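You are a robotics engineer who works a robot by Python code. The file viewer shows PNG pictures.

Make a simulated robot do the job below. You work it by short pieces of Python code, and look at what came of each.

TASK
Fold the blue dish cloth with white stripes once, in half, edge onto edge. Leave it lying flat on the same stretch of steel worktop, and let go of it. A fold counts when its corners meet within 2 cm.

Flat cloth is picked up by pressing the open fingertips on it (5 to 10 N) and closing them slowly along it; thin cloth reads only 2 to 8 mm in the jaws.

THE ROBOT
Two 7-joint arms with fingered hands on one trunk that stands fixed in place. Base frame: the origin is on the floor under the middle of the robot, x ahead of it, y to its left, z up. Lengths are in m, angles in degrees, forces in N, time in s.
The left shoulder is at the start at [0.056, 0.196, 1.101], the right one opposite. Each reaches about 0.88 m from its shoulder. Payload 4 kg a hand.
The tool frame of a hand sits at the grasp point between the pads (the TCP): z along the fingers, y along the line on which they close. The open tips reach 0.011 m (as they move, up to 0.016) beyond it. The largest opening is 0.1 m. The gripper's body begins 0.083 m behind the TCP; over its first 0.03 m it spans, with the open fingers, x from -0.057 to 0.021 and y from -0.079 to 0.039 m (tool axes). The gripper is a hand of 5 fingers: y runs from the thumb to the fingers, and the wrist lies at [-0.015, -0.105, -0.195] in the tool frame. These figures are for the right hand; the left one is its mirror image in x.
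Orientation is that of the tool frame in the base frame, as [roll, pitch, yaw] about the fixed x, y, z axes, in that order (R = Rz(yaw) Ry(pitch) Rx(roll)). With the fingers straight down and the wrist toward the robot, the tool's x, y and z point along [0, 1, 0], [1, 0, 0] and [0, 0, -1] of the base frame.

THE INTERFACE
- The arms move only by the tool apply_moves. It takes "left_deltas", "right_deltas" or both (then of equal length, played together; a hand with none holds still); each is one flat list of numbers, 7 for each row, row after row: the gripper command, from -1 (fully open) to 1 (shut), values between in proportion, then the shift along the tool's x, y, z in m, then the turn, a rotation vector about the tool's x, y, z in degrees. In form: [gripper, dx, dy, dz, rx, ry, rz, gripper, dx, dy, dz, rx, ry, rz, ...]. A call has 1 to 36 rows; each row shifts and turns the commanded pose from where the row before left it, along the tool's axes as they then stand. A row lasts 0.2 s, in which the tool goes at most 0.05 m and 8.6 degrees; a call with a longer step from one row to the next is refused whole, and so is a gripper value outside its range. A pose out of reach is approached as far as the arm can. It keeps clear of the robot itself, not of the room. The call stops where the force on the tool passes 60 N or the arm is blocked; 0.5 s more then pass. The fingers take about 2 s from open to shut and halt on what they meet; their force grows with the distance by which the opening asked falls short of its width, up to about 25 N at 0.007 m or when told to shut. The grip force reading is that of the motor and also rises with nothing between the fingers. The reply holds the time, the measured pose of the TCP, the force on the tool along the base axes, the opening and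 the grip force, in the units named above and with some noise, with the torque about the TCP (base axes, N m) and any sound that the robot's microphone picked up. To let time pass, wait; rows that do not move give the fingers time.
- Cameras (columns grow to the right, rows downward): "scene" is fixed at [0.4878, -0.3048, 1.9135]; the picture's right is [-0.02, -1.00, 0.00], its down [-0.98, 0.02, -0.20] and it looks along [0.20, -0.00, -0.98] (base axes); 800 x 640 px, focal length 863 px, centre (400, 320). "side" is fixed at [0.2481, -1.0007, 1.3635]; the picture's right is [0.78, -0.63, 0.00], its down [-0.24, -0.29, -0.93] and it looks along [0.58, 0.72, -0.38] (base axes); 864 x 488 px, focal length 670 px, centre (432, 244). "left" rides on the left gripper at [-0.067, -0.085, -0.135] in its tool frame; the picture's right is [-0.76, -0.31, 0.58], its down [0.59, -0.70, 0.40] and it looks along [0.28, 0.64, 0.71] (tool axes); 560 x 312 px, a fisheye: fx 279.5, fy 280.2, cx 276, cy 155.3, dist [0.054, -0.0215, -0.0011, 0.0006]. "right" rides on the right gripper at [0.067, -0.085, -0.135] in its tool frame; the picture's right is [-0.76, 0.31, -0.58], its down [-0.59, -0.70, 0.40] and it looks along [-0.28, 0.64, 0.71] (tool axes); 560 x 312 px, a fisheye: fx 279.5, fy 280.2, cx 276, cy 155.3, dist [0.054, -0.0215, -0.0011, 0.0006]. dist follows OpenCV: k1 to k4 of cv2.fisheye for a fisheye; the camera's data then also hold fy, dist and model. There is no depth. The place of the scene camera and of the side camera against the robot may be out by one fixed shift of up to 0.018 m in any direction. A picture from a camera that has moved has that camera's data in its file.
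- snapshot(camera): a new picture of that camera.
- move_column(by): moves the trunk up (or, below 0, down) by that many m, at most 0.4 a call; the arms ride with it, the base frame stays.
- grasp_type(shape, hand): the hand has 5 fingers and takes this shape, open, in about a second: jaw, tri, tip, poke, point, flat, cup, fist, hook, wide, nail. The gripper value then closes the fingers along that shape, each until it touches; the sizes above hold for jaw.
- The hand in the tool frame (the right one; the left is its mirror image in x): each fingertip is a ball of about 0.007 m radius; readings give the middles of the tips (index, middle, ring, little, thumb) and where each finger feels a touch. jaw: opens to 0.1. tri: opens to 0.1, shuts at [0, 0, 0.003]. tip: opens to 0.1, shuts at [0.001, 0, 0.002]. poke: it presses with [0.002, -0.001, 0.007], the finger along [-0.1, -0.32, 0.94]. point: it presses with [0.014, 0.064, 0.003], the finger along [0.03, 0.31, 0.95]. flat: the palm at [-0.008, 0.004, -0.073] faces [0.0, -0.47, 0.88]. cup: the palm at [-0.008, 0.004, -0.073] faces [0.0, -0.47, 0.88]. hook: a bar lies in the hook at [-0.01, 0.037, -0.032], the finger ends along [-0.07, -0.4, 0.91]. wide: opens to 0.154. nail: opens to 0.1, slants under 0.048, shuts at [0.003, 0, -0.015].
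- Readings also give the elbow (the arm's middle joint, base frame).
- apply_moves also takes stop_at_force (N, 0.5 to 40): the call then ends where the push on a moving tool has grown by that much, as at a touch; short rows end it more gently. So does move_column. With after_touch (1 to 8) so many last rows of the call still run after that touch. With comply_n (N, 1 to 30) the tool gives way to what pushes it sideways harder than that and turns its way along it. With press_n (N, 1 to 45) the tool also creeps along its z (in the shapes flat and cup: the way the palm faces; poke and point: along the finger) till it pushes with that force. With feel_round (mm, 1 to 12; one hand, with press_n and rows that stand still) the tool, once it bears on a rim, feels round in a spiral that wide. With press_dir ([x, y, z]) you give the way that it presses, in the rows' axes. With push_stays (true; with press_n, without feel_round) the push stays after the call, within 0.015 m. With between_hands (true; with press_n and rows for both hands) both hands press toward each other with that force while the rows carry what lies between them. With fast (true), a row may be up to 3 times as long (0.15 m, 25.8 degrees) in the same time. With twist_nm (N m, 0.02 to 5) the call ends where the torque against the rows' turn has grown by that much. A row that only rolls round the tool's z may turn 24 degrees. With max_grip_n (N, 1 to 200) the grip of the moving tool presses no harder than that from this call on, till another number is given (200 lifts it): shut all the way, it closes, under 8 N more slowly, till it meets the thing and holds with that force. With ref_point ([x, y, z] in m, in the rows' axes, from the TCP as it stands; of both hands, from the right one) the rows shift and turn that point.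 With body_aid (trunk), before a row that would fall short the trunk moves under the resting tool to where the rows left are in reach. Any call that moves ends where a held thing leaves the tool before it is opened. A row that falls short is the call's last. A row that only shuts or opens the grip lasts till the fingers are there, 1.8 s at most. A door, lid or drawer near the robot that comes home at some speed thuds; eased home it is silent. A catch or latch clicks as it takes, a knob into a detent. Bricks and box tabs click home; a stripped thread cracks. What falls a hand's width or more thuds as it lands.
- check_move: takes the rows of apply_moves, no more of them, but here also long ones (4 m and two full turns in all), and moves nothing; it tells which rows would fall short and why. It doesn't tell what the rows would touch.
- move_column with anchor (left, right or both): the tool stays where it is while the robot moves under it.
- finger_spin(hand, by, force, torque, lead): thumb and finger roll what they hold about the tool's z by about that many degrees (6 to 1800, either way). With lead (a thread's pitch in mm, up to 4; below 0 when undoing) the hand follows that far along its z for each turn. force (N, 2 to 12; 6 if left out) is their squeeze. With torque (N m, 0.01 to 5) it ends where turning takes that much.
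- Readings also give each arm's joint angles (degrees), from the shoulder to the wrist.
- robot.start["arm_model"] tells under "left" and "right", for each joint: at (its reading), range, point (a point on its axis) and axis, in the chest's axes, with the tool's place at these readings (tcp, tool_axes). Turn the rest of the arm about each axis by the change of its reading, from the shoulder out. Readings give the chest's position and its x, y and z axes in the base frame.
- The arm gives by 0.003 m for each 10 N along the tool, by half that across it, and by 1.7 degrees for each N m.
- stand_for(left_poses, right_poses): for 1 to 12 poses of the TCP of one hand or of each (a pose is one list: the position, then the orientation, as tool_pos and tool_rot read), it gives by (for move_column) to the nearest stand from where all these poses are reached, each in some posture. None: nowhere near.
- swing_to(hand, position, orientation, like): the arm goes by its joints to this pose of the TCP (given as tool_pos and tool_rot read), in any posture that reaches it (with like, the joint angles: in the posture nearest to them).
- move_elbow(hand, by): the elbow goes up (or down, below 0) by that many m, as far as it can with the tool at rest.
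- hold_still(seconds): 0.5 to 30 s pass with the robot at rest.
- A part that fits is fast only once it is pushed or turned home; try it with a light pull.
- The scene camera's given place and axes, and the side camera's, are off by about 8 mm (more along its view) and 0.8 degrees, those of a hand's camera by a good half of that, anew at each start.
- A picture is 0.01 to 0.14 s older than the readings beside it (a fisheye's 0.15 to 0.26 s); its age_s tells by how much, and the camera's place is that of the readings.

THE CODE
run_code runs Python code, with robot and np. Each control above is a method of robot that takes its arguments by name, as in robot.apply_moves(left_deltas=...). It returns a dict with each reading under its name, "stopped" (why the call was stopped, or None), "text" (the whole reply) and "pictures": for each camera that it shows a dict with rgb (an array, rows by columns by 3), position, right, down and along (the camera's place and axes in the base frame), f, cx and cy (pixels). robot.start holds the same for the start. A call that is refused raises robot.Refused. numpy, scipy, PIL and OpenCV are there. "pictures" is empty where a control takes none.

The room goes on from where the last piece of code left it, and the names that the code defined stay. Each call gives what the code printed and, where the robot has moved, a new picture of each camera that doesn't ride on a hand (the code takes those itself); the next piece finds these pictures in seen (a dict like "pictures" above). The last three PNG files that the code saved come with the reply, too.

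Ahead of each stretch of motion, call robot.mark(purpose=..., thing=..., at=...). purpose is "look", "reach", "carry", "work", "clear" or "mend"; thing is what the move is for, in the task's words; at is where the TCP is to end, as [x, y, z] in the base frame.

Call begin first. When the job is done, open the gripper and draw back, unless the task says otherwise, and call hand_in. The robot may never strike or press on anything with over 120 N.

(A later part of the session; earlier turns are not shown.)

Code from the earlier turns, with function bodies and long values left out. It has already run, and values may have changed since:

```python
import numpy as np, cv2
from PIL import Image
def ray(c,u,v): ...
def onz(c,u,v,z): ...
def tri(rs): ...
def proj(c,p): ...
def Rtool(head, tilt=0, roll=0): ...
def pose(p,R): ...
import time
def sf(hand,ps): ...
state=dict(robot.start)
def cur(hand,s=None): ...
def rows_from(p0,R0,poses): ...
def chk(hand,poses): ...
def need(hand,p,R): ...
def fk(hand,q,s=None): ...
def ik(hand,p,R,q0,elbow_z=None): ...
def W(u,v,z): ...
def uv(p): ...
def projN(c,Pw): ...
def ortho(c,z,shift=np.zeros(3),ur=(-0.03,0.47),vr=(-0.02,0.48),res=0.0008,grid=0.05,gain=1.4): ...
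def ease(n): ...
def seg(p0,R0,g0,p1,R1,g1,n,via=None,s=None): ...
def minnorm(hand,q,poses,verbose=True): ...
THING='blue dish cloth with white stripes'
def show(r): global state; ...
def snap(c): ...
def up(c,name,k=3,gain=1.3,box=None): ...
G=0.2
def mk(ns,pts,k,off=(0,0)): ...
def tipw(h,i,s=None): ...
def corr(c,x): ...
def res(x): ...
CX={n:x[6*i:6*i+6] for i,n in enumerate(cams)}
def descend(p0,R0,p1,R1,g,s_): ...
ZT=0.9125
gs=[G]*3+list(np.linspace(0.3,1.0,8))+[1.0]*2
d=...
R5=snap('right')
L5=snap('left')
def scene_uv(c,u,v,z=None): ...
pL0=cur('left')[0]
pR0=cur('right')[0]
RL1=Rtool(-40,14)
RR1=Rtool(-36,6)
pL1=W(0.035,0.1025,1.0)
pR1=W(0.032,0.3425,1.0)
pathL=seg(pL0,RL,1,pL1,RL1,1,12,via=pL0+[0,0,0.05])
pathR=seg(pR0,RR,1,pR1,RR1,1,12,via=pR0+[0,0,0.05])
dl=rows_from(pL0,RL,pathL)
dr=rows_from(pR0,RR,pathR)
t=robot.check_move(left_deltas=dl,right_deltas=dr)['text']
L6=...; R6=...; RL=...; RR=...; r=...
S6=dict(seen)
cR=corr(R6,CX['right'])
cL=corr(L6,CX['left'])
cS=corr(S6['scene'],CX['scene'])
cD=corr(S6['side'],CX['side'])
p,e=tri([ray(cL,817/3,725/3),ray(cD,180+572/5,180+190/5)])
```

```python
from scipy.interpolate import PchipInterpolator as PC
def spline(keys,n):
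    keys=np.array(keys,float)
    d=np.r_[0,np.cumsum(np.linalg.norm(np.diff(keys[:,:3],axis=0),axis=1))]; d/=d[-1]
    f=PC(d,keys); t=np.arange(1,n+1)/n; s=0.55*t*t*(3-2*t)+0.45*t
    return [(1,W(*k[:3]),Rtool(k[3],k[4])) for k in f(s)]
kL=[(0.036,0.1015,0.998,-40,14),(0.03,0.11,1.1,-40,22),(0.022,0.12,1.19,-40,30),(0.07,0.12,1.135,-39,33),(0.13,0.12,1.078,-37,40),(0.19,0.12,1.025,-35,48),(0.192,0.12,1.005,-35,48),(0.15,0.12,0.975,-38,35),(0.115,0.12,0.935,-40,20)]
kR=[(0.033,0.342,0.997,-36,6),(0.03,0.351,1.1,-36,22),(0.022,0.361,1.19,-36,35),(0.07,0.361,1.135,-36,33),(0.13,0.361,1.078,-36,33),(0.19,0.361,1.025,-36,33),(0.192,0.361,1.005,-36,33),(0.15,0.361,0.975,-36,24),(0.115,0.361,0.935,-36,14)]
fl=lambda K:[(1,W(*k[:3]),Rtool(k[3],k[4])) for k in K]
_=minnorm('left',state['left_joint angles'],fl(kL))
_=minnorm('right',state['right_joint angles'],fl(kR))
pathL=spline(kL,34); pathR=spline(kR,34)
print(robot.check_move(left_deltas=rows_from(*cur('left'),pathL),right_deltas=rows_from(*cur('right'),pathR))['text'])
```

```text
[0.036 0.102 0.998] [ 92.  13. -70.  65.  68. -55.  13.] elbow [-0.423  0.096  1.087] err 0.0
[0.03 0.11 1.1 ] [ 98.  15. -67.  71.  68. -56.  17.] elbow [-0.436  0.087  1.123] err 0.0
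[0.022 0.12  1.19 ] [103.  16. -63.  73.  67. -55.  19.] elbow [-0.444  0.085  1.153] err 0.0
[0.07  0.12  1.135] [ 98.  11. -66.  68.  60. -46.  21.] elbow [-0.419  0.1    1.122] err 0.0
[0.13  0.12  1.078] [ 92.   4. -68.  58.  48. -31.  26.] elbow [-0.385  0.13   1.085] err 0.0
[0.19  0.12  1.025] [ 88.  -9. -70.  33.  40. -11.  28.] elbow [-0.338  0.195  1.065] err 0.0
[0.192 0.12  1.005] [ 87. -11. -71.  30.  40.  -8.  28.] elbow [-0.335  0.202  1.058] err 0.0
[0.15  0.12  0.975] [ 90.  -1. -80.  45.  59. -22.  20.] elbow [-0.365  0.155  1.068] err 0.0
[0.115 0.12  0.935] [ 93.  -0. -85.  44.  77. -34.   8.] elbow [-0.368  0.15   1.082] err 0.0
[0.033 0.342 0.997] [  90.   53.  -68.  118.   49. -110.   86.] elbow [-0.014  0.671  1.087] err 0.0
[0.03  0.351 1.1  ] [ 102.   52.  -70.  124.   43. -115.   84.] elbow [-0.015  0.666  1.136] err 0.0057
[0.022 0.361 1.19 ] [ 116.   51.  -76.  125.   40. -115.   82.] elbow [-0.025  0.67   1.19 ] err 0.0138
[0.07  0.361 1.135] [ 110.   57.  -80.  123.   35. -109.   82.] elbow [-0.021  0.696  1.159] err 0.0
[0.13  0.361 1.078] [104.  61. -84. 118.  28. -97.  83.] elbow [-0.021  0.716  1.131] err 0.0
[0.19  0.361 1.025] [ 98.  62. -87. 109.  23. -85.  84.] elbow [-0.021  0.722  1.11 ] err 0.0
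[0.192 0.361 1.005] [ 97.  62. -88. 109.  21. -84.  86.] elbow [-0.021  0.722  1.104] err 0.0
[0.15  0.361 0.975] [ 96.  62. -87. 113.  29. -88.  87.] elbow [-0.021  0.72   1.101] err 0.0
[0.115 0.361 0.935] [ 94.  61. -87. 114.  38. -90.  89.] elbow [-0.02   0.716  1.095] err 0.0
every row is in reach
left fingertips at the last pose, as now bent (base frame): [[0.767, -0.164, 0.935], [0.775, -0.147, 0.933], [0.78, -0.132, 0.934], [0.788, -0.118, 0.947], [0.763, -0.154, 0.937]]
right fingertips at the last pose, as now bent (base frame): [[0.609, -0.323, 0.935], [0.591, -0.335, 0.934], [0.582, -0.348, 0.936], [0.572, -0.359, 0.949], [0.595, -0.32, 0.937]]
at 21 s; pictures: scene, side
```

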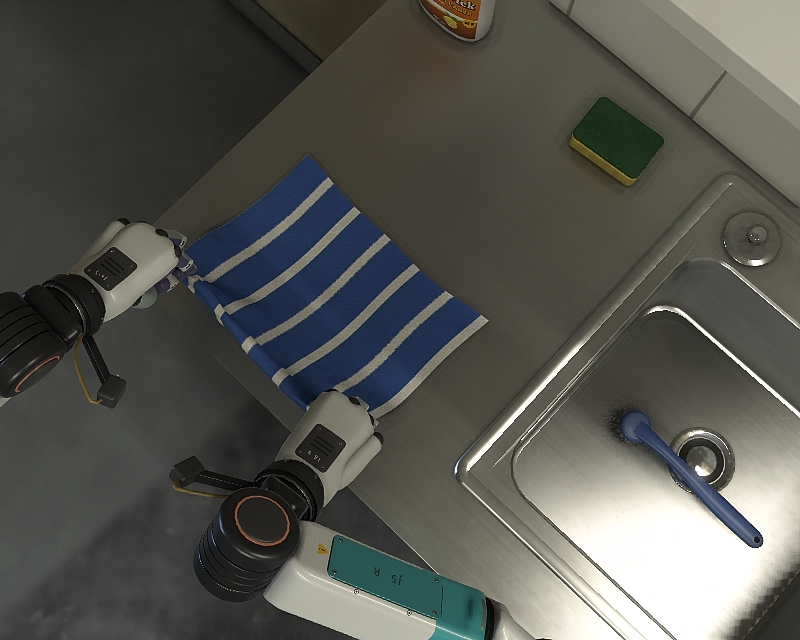

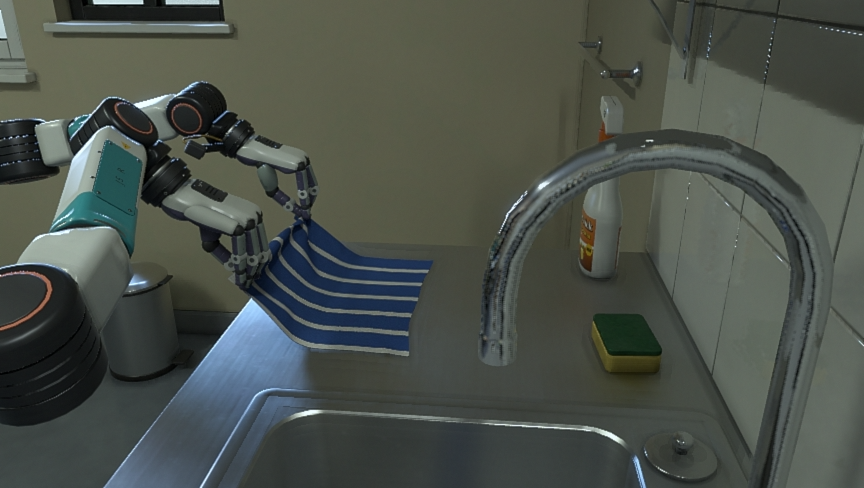

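```python
def go(kL,kR,n,purpose='work',g=None,run=True,**kw):
    global RL,RR
    pathL=spline(kL,n); pathR=spline(kR,n)
    if g is not None:
        pathL=[(gg,p,R) for gg,(_,p,R) in zip(g,pathL)]; pathR=[(gg,p,R) for gg,(_,p,R) in zip(g,pathR)]
    dl=rows_from(W(*kL[0][:3]),Rtool(*kL[0][3:]),pathL); dr=rows_from(W(*kR[0][:3]),Rtool(*kR[0][3:]),pathR)
    t=robot.check_move(left_deltas=dl,right_deltas=dr)['text']; print(t.split('\n')[0])
    if 'every row is in reach' in t and run:
        robot.mark(purpose=purpose,thing=THING,at=[float(x) for x in pathL[-1][1]])
        r=robot.apply_moves(left_deltas=dl,right_deltas=dr,**kw); show(r); RL,RR=pathL[-1][2],pathR[-1][2]
        return r
    print(t)
kL=[(0.036,0.1015,0.998,-40,14),(0.035,0.111,1.09,-40,21),(0.033,0.12,1.185,-39,28)]
kR=[(0.033,0.342,0.997,-36,6),(0.033,0.351,1.09,-35,19),(0.033,0.36,1.185,-34,30)]
r=go(kL,kR,16)
if r:
    R7=snap('right'); L7=snap('left'); up(R7,'r7.png',2); up(L7,'l7.png',2)
    up(snap('side'),'s7.png',4,1.4,(160,60,480,380))
```

```text
every row is in reach
stopped: None t 25.1
left uv [0.0338 0.1216 1.1836] rot [152.1, 0.2, 51.0] F [-0.3, 0.2, 0.1] T [0.03, 0.03, 0.01] gap 0.0003 grip 24.7 
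   q [105.0, 13.8, -64.5, 69.4, 68.3, -56.0, 19.1] elbow [-0.433  0.095  1.159] 
   tips [[-0.0061, 0.0105, 0.0032], [0.0125, 0.0056, 0.0022], [0.0273, 0.0008, 0.0011], [0.0435, 0.0033, -0.0134], [-0.0012, 0.0032, -0.0022]]
right uv [0.0337 0.3599 1.1846] rot [149.7, -0.1, 55.8] F [0.1, 0.2, -0.8] T [0.0, -0.02, -0.01] gap 0.0056 grip 24.9 
   q [125.8, 53.7, -85.2, 122.0, 49.4, -110.7, 83.2] elbow [-0.033  0.695  1.21 ] 
   tips [[0.0094, 0.0113, 0.003], [-0.0113, 0.0034, 0.0027], [-0.0271, 0.0056, 0.0005], [-0.0415, 0.0056, -0.0117], [0.0036, 0.0011, -0.0024]]
chest [0.0381, -0.0001, 1.1013]
{"left joints allow a turn about the tool's z of": [50.0, -100.0], "right joints allow a turn about the tool's z of": [100.0, -240.0]}
at 26 s; pictures: scene, side, r7.png, l7.png, s7.png
```

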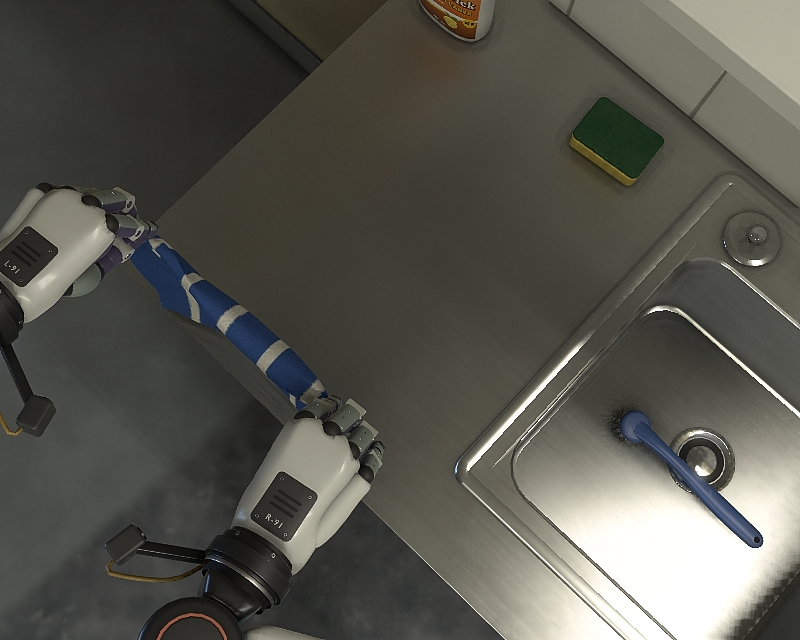

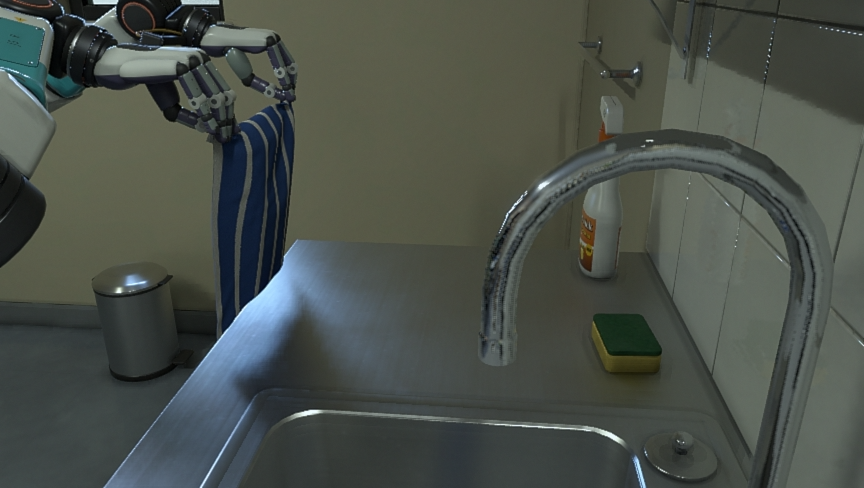

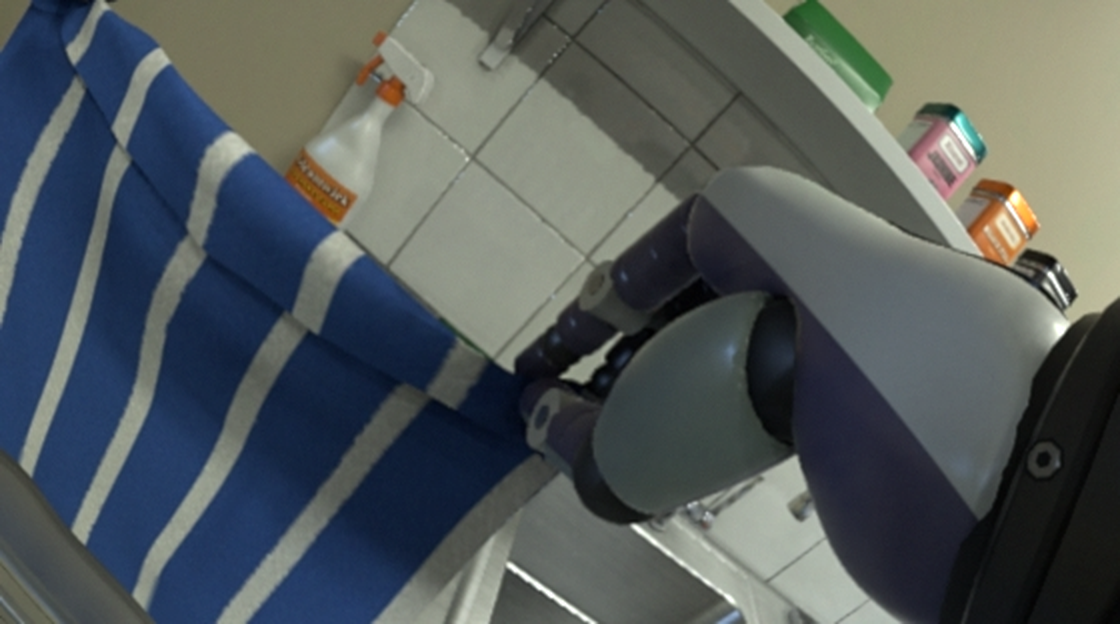

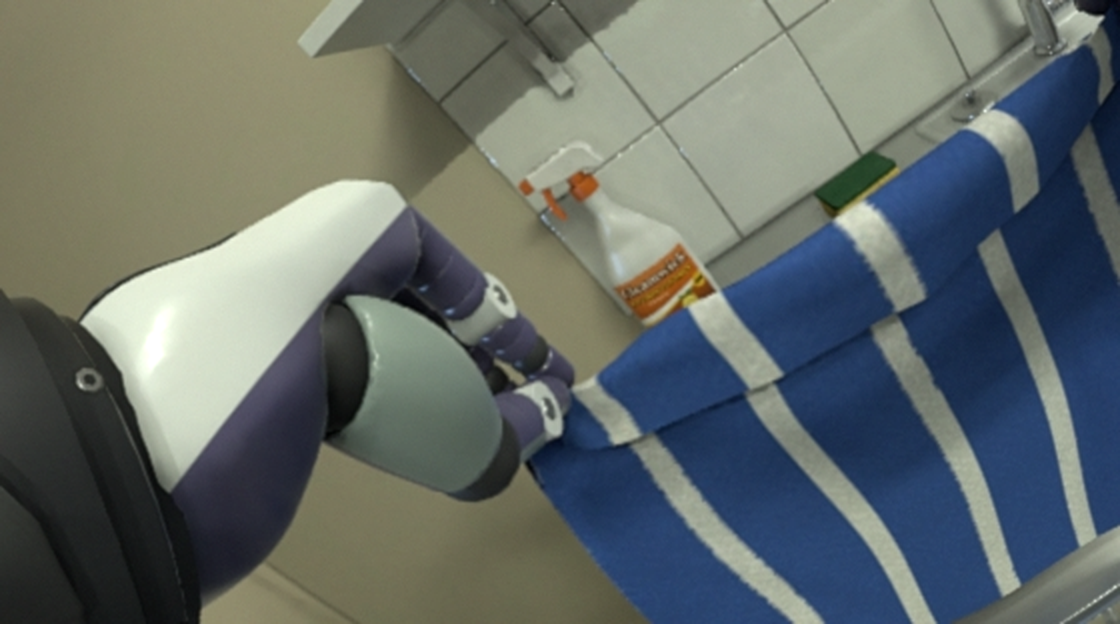

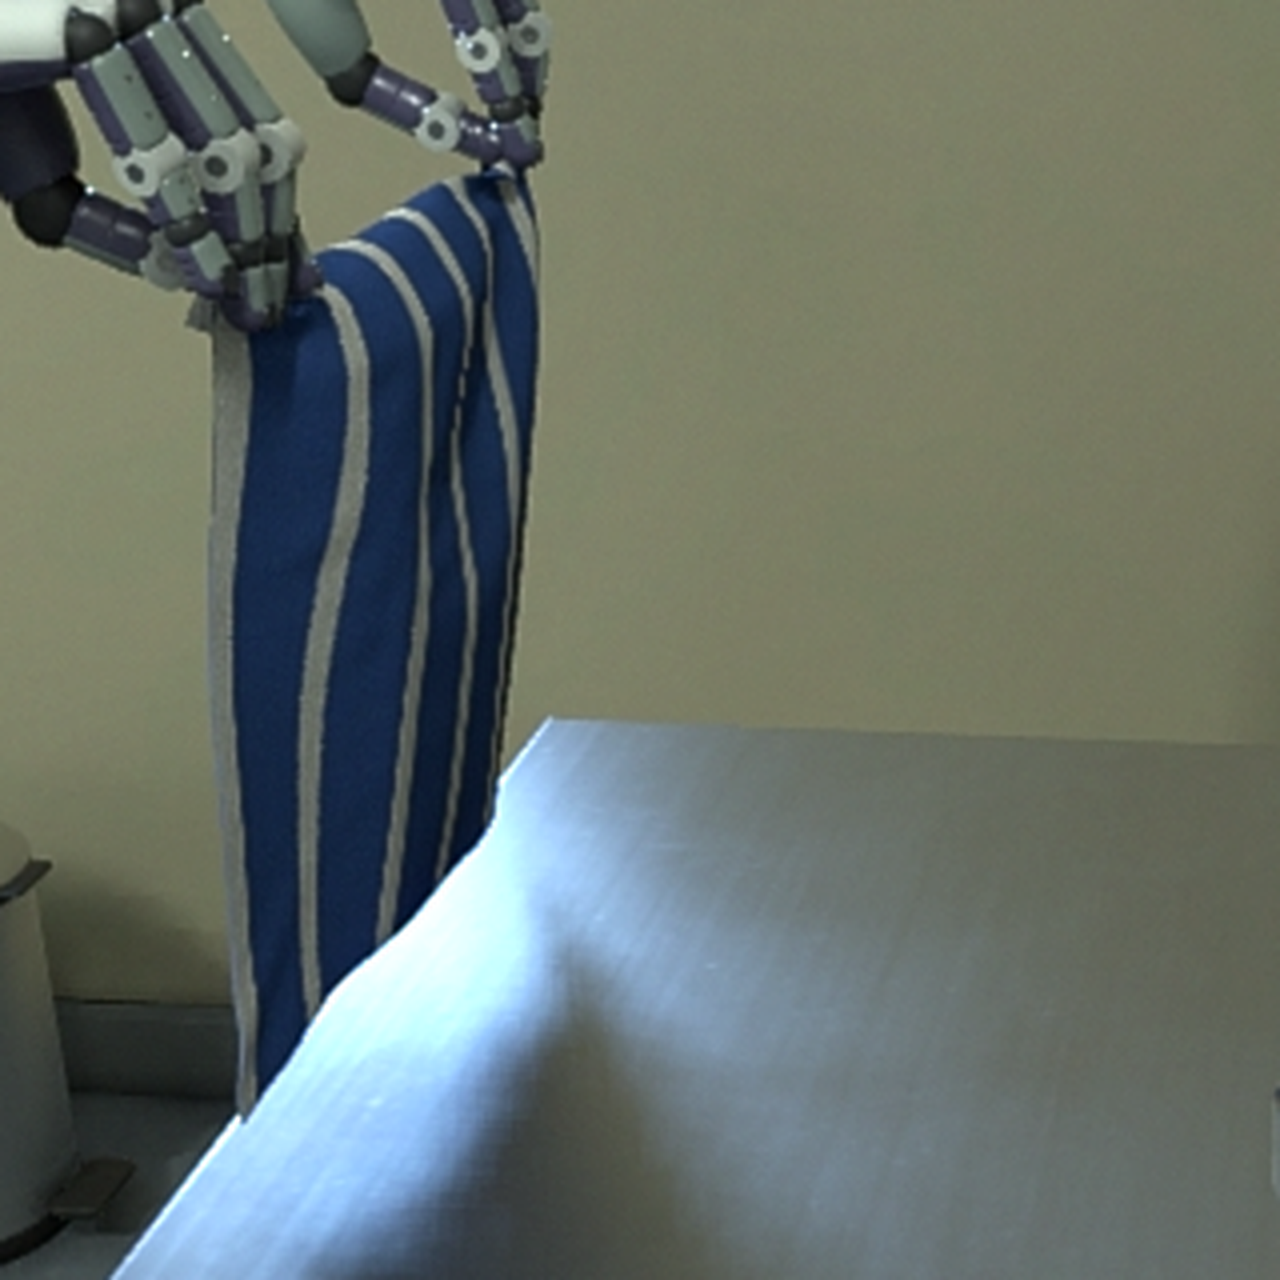

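```python
time.sleep(1.0)
a=snap('side'); b=snap('scene'); R7=snap('right'); L7=snap('left')
up(a,'s7.png',4,1.4,(160,60,480,380)); up(b,'sc7.png',4,1.6,(100,180,400,460)); up(R7,'r7.png',3)
S7={'side':a,'scene':b}
```

```text
at 27 s; pictures: s7.png, sc7.png, r7.png
```

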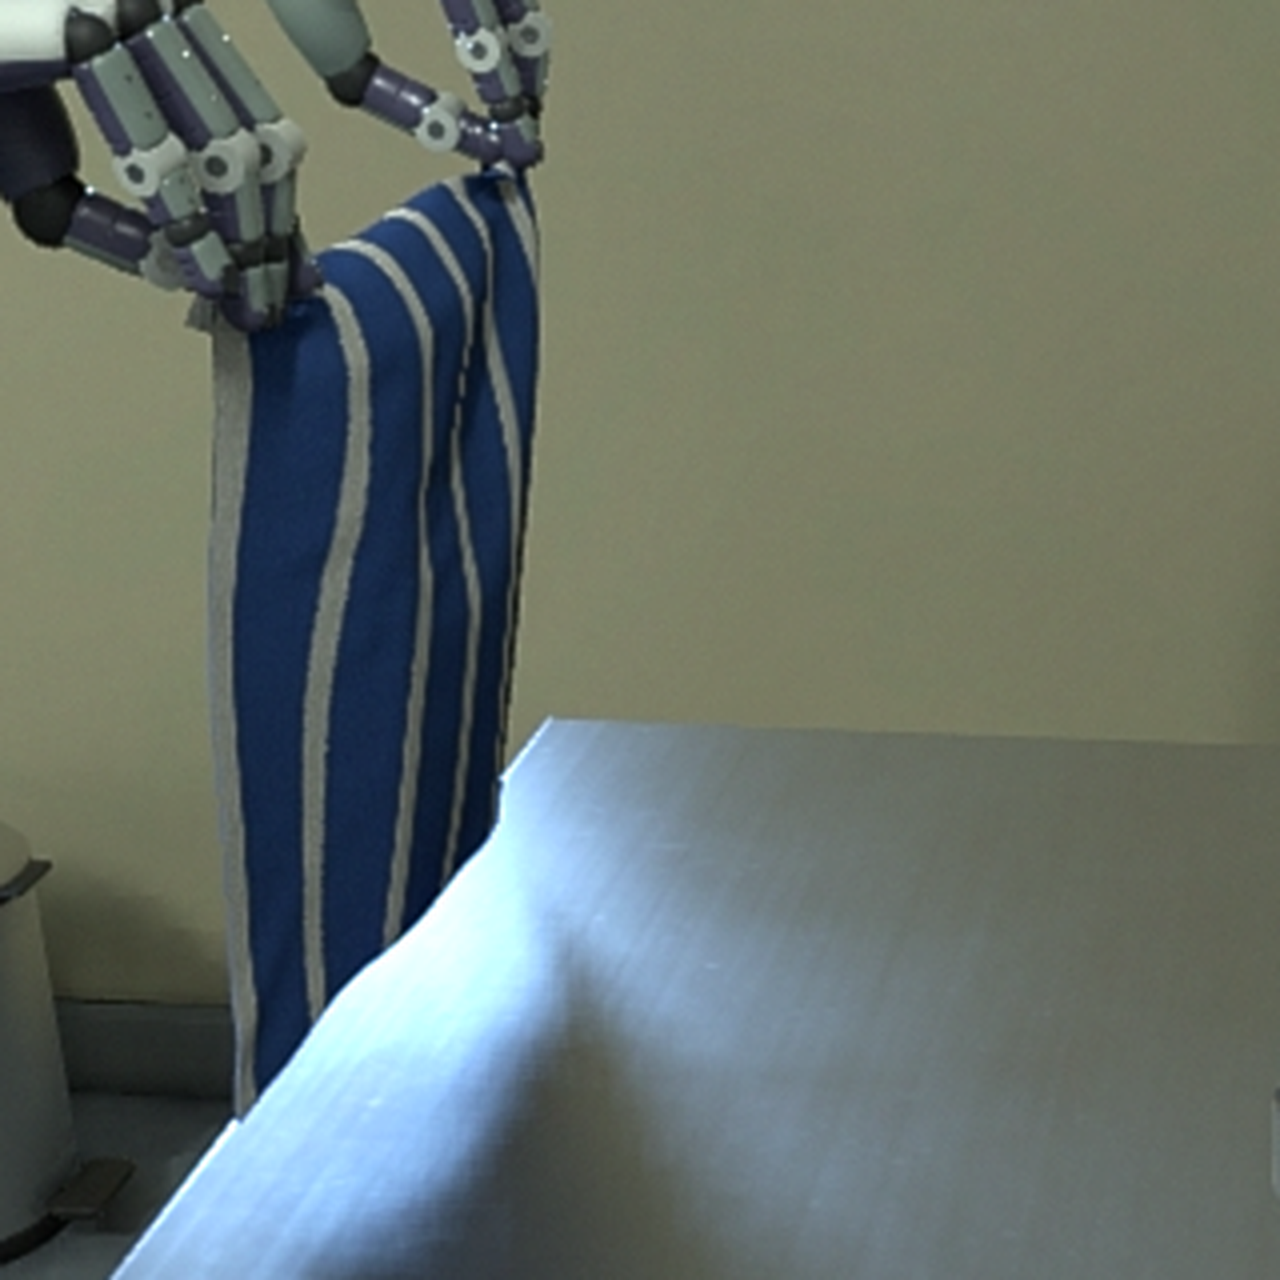

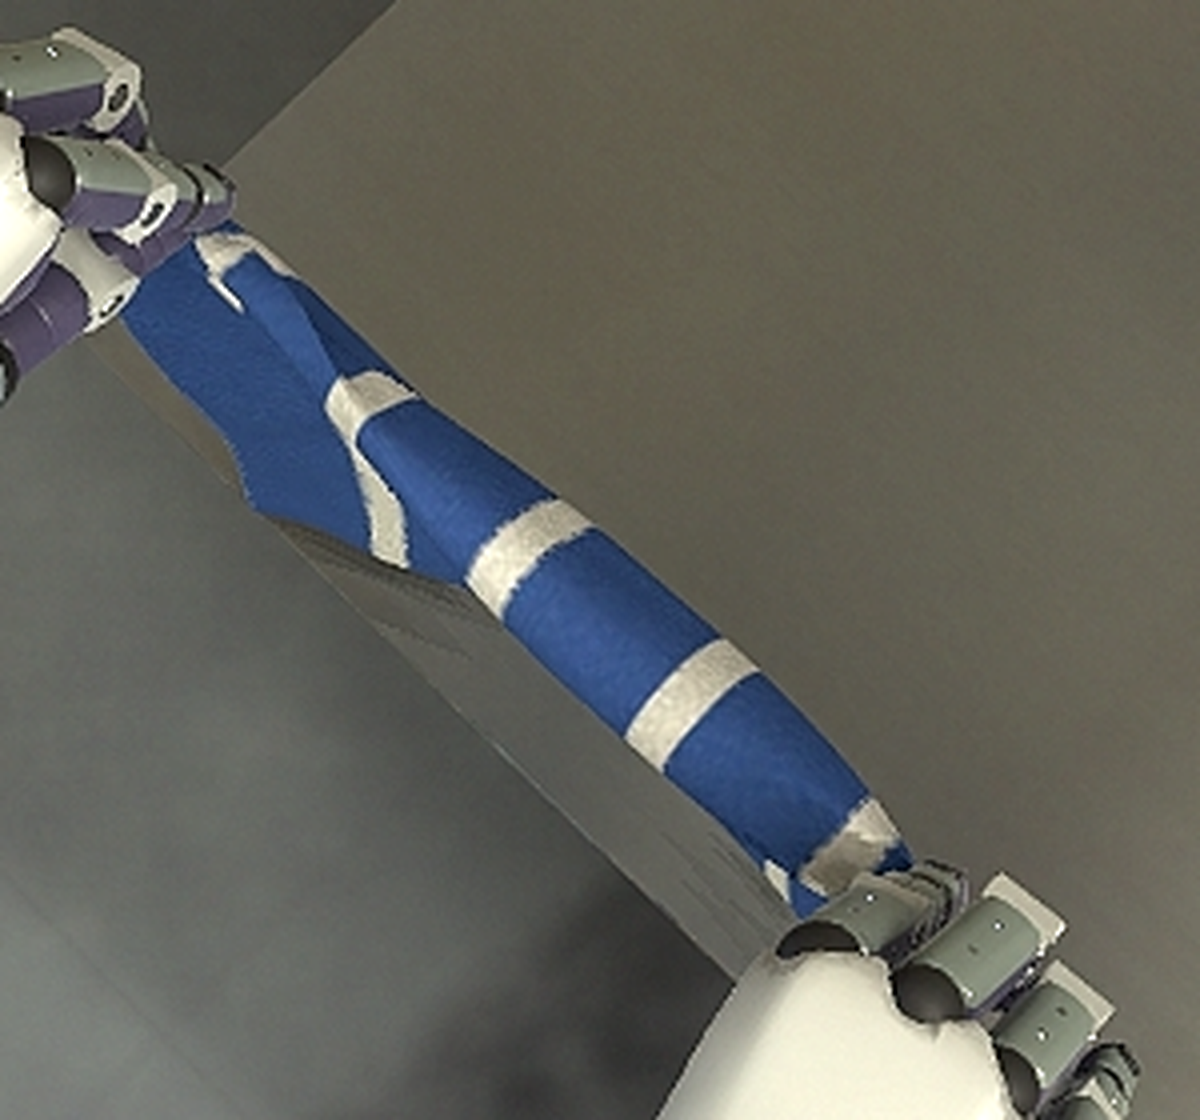

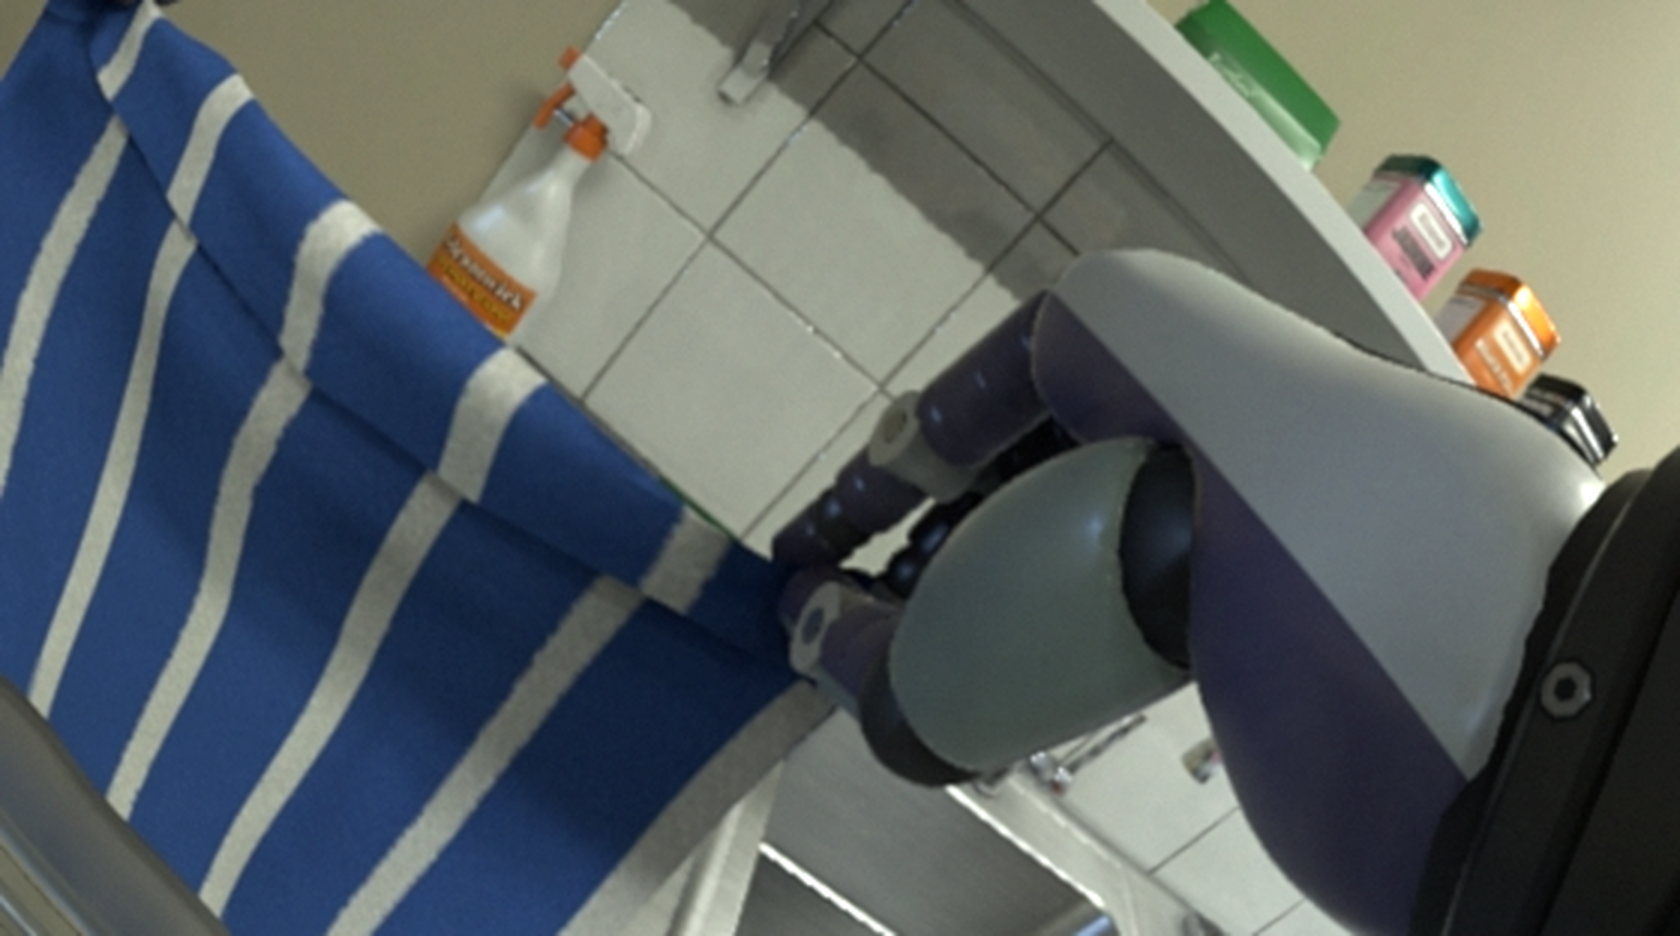

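```python
cS=corr(S7['scene'],CX['scene']); cD=corr(S7['side'],CX['side'])
p,e=tri([ray(cS,100+252/4,180+510/4),ray(cD,160+500/4,60+780/4)]); print('B',uv(p).round(4),e)
kL=[(0.033,0.12,1.185,-39,28),(0.062,0.12,1.162,-39,30),(0.11,0.12,1.13,-38,33),(0.158,0.12,1.085,-37,38),(0.184,0.12,1.048,-36,42),(0.19,0.12,1.018,-36,43)]
kR=[(0.033,0.36,1.185,-34,30),(0.062,0.361,1.162,-34,30),(0.11,0.361,1.13,-35,30),(0.159,0.362,1.085,-36,30),(0.186,0.362,1.048,-36,30),(0.192,0.362,1.018,-36,30)]
_=minnorm('left',state['left_joint angles'],fl(kL))
r=go(kL,kR,20)
if r:
    R8=snap('right'); L8=snap('left'); up(R8,'r8.png',3); up(L8,'l8.png',3)
    up(snap('side'),'s8.png',5,1.4,(200,170,500,380))
```

```text
B [-8.000e-04  8.790e-02  9.158e-01] [np.float64(0.0026291291650397345), np.float64(0.002629129165039819)]
[0.033 0.12  1.185] [105.  14. -65.  69.  68. -56.  19.] elbow [-0.432  0.094  1.159] err 0.0
[0.062 0.12  1.162] [103.  11. -66.  65.  66. -51.  18.] elbow [-0.415  0.104  1.145] err 0.0
[0.11 0.12 1.13] [100.   4. -67.  55.  62. -42.  17.] elbow [-0.384  0.13   1.129] err 0.0
[0.158 0.12  1.085] [ 96.  -4. -68.  43.  59. -30.  14.] elbow [-0.354  0.164  1.105] err 0.0
[0.184 0.12  1.048] [ 93.  -9. -69.  33.  58. -20.  11.] elbow [-0.336  0.192  1.087] err 0.0
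[0.19  0.12  1.018] [ 91. -11. -69.  29.  61. -15.   7.] elbow [-0.331  0.202  1.073] err 0.0
every row is in reach
stopped: None t 31.7
left uv [0.1899 0.1196 1.0149] rot [137.1, 0.0, 54.0] F [-0.5, -0.9, -0.3] T [0.02, 0.02, 0.01] gap 0.0002 grip 25.1 
   q [93.1, -10.6, -80.3, 28.1, 68.2, -11.8, 10.9] elbow [-0.331  0.203  1.086] 
   tips [[-0.0061, 0.0105, 0.0032], [0.0125, 0.0056, 0.0022], [0.0273, 0.0008, 0.0011], [0.0435, 0.0033, -0.0134], [-0.0012, 0.0032, -0.0022]]
right uv [0.1919 0.3626 1.0162] rot [149.7, 0.1, 53.8] F [1.1, 0.7, 0.3] T [-0.03, 0.01, -0.01] gap 0.0056 grip 24.7 
   q [104.9, 61.9, -94.9, 107.9, 27.1, -82.9, 86.1] elbow [-0.021  0.722  1.124] 
   tips [[0.0094, 0.0113, 0.003], [-0.0113, 0.0034, 0.0027], [-0.0271, 0.0056, 0.0005], [-0.0415, 0.0056, -0.0117], [0.0036, 0.0011, -0.0024]]
chest [0.0371, 0.0002, 1.1045]
{"left joints allow a turn about the tool's z of": [0.0, 0.0], "right joints allow a turn about the tool's z of": [100.0, -230.0]}
at 32 s; pictures: scene, side, r8.png, l8.png, s8.png
```

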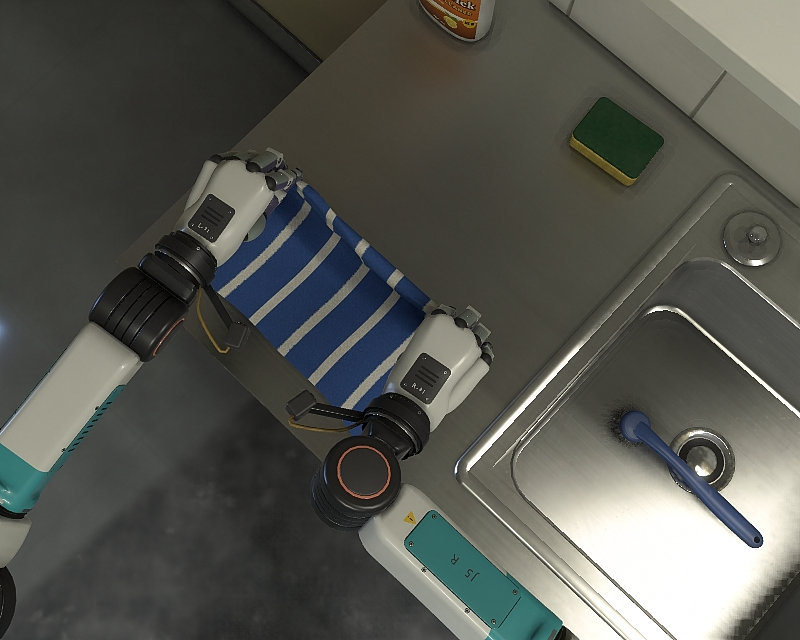

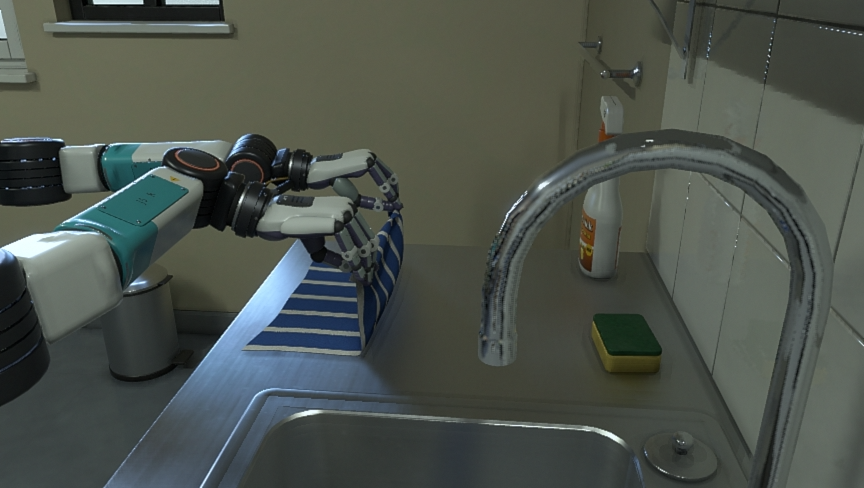

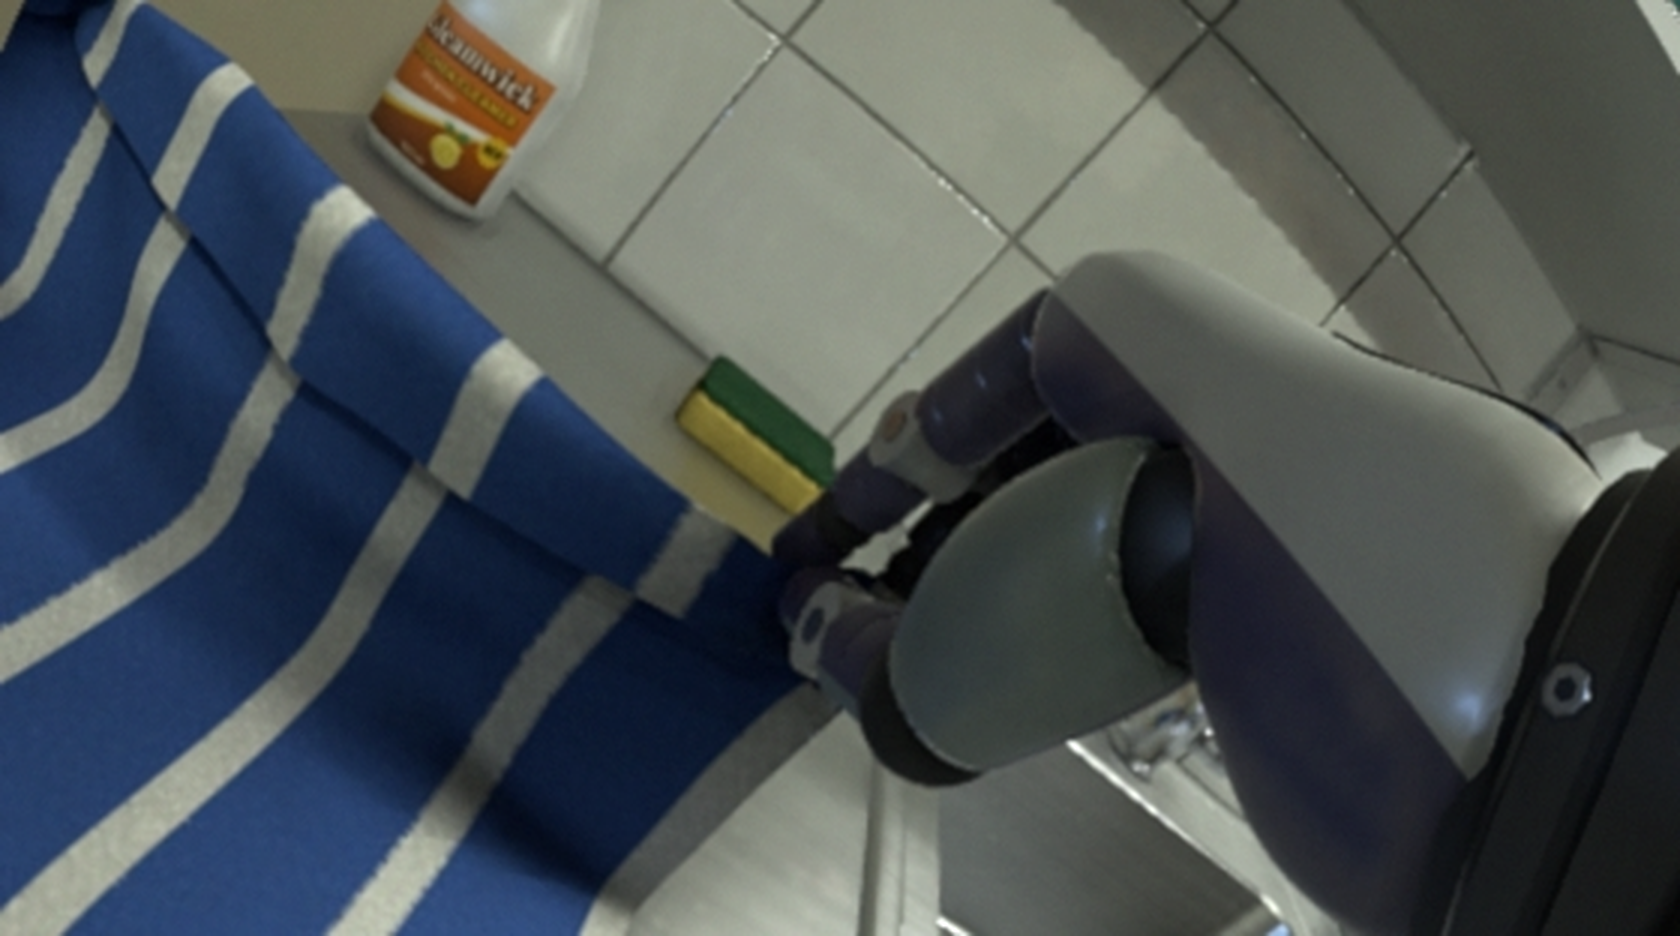

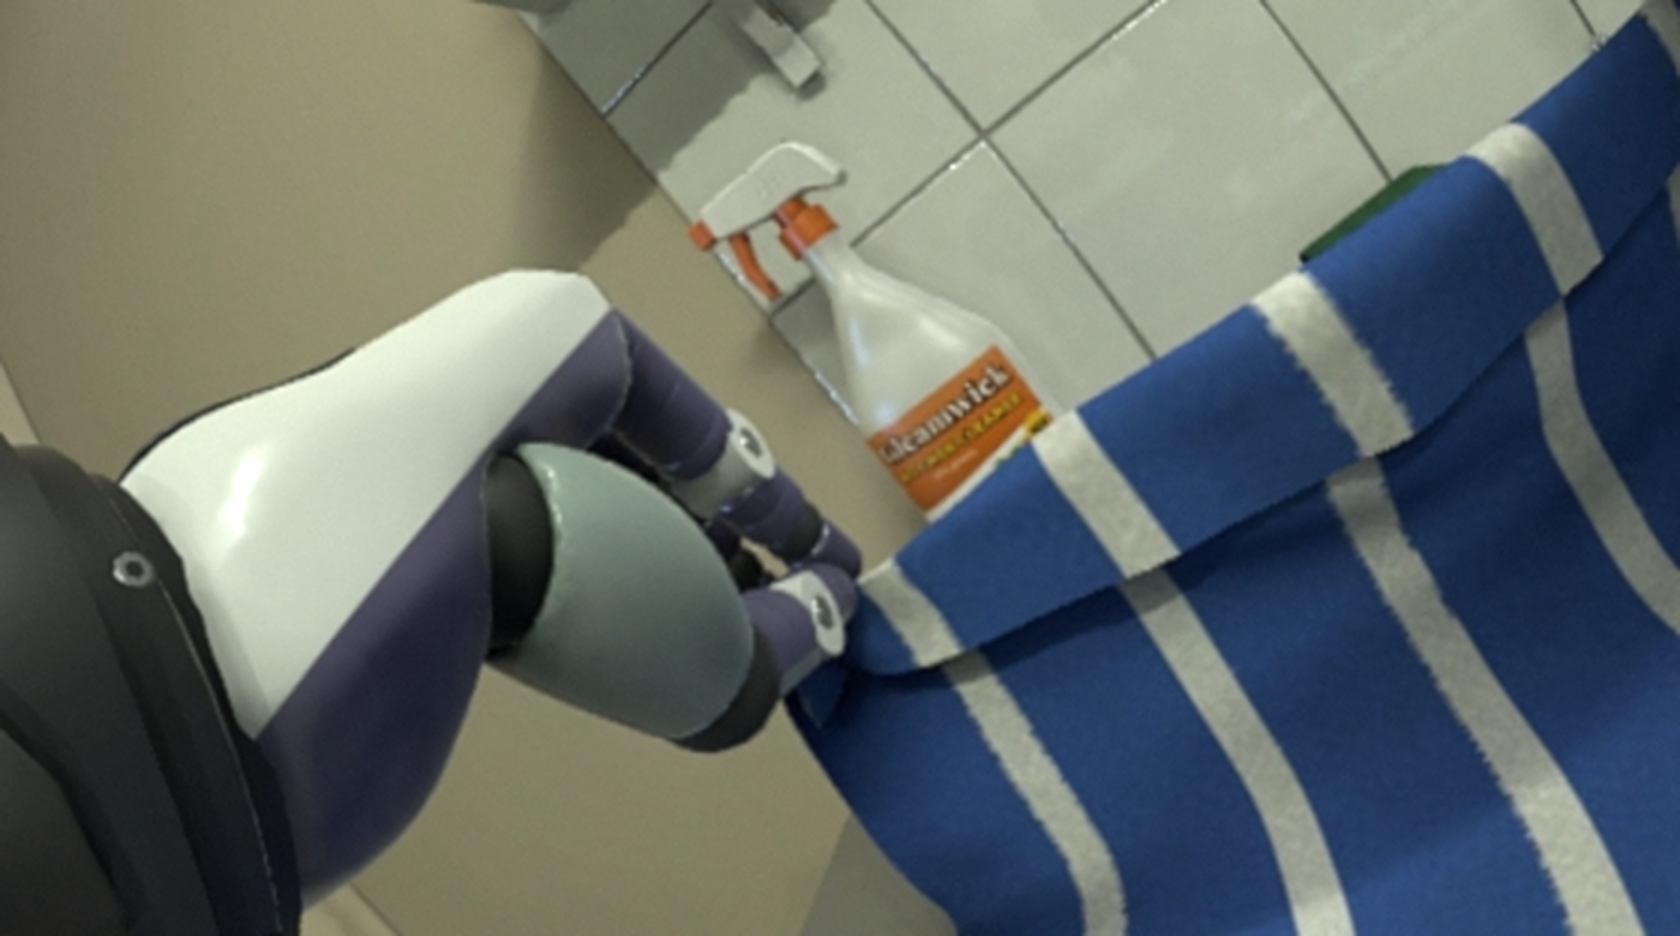

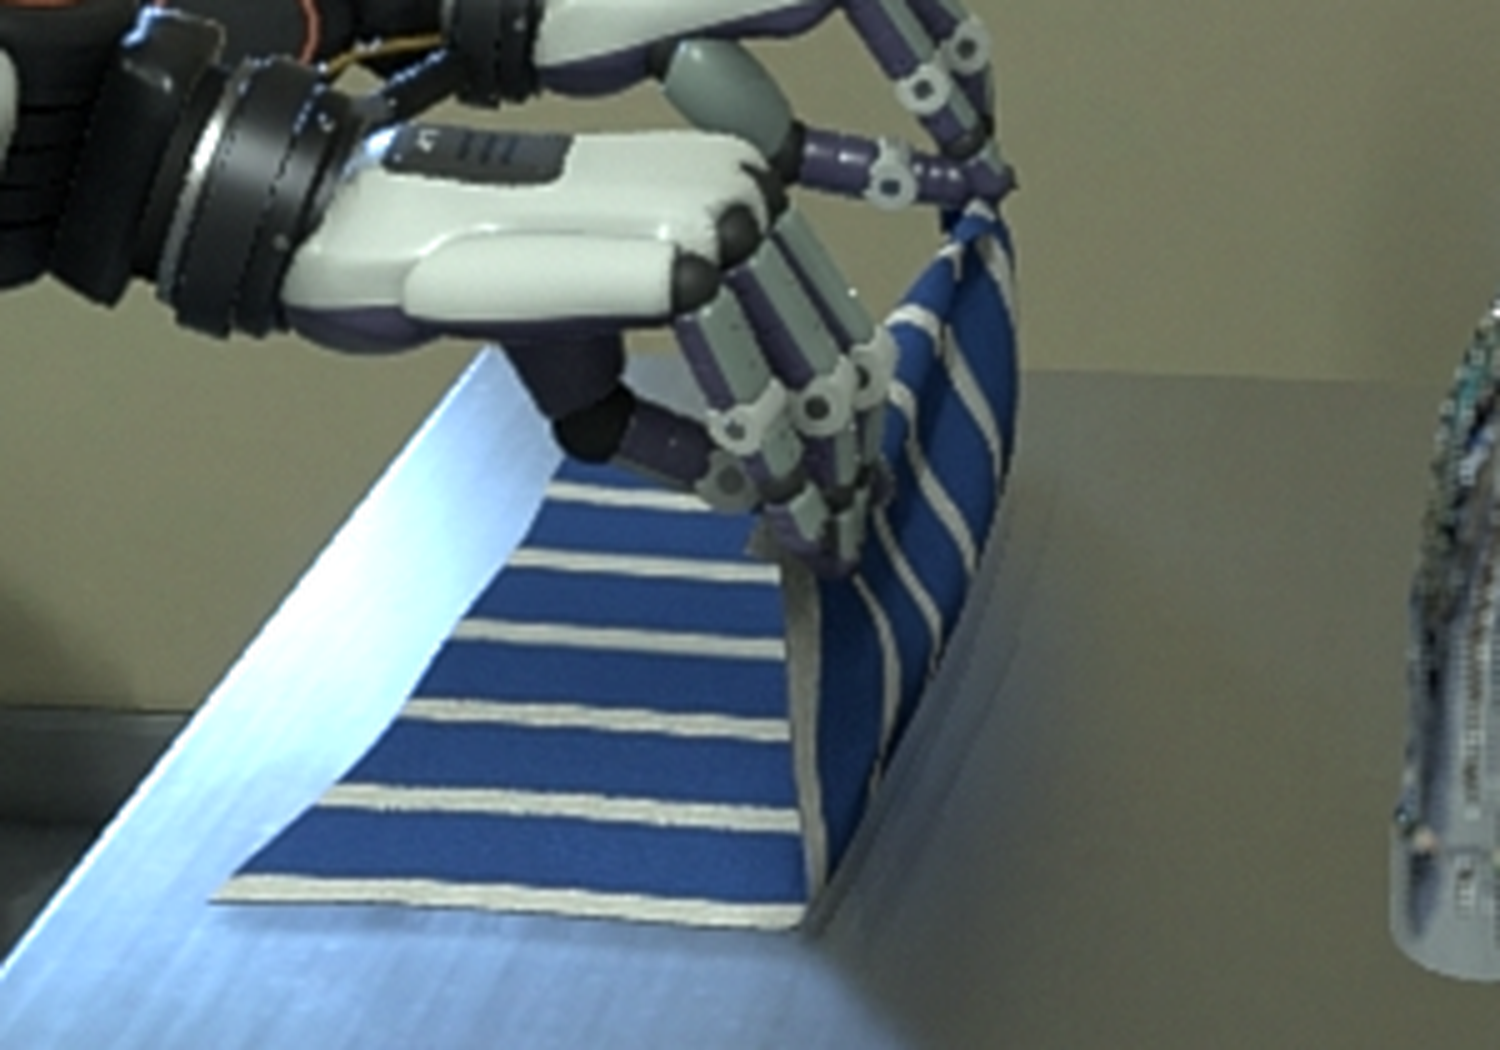

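```python
S8=dict(seen)
cS=corr(S8['scene'],CX['scene']); cD=corr(S8['side'],CX['side'])
print('C',uv(onz(cD,200+208/5,170+901/5,ZT)).round(4),'fold at right edge',uv(onz(cD,200+808/5,170+930/5,ZT)).round(4))
a=np.hstack([ortho(cS,ZT,ur=(-0.02,0.28),vr=(0.03,0.46),res=0.0005,grid=0.02),ortho(cD,ZT,ur=(-0.02,0.28),vr=(0.03,0.46),res=0.0005,grid=0.02)])
Image.fromarray(a).save('o8.png')
for h in ['left','right']: print(h,[uv(tipw(h,i)).round(4) for i in range(5)])
```

```text
C [0.0358 0.3855 0.9125] fold at right edge [0.1896 0.385  0.9125]
left [array([0.2006, 0.1241, 1.0197]), array([0.1936, 0.1064, 1.0171]), array([0.1871, 0.0924, 1.0146]), array([0.1768, 0.0776, 1.027 ]), array([0.1909, 0.1207, 1.0187])]
right [array([0.2017, 0.3517, 1.0193]), array([0.1978, 0.3732, 1.0156]), array([0.2009, 0.3887, 1.0186]), array([0.1969, 0.4038, 1.0292]), array([0.1911, 0.3591, 1.0188])]
at 32 s; pictures: o8.png
```

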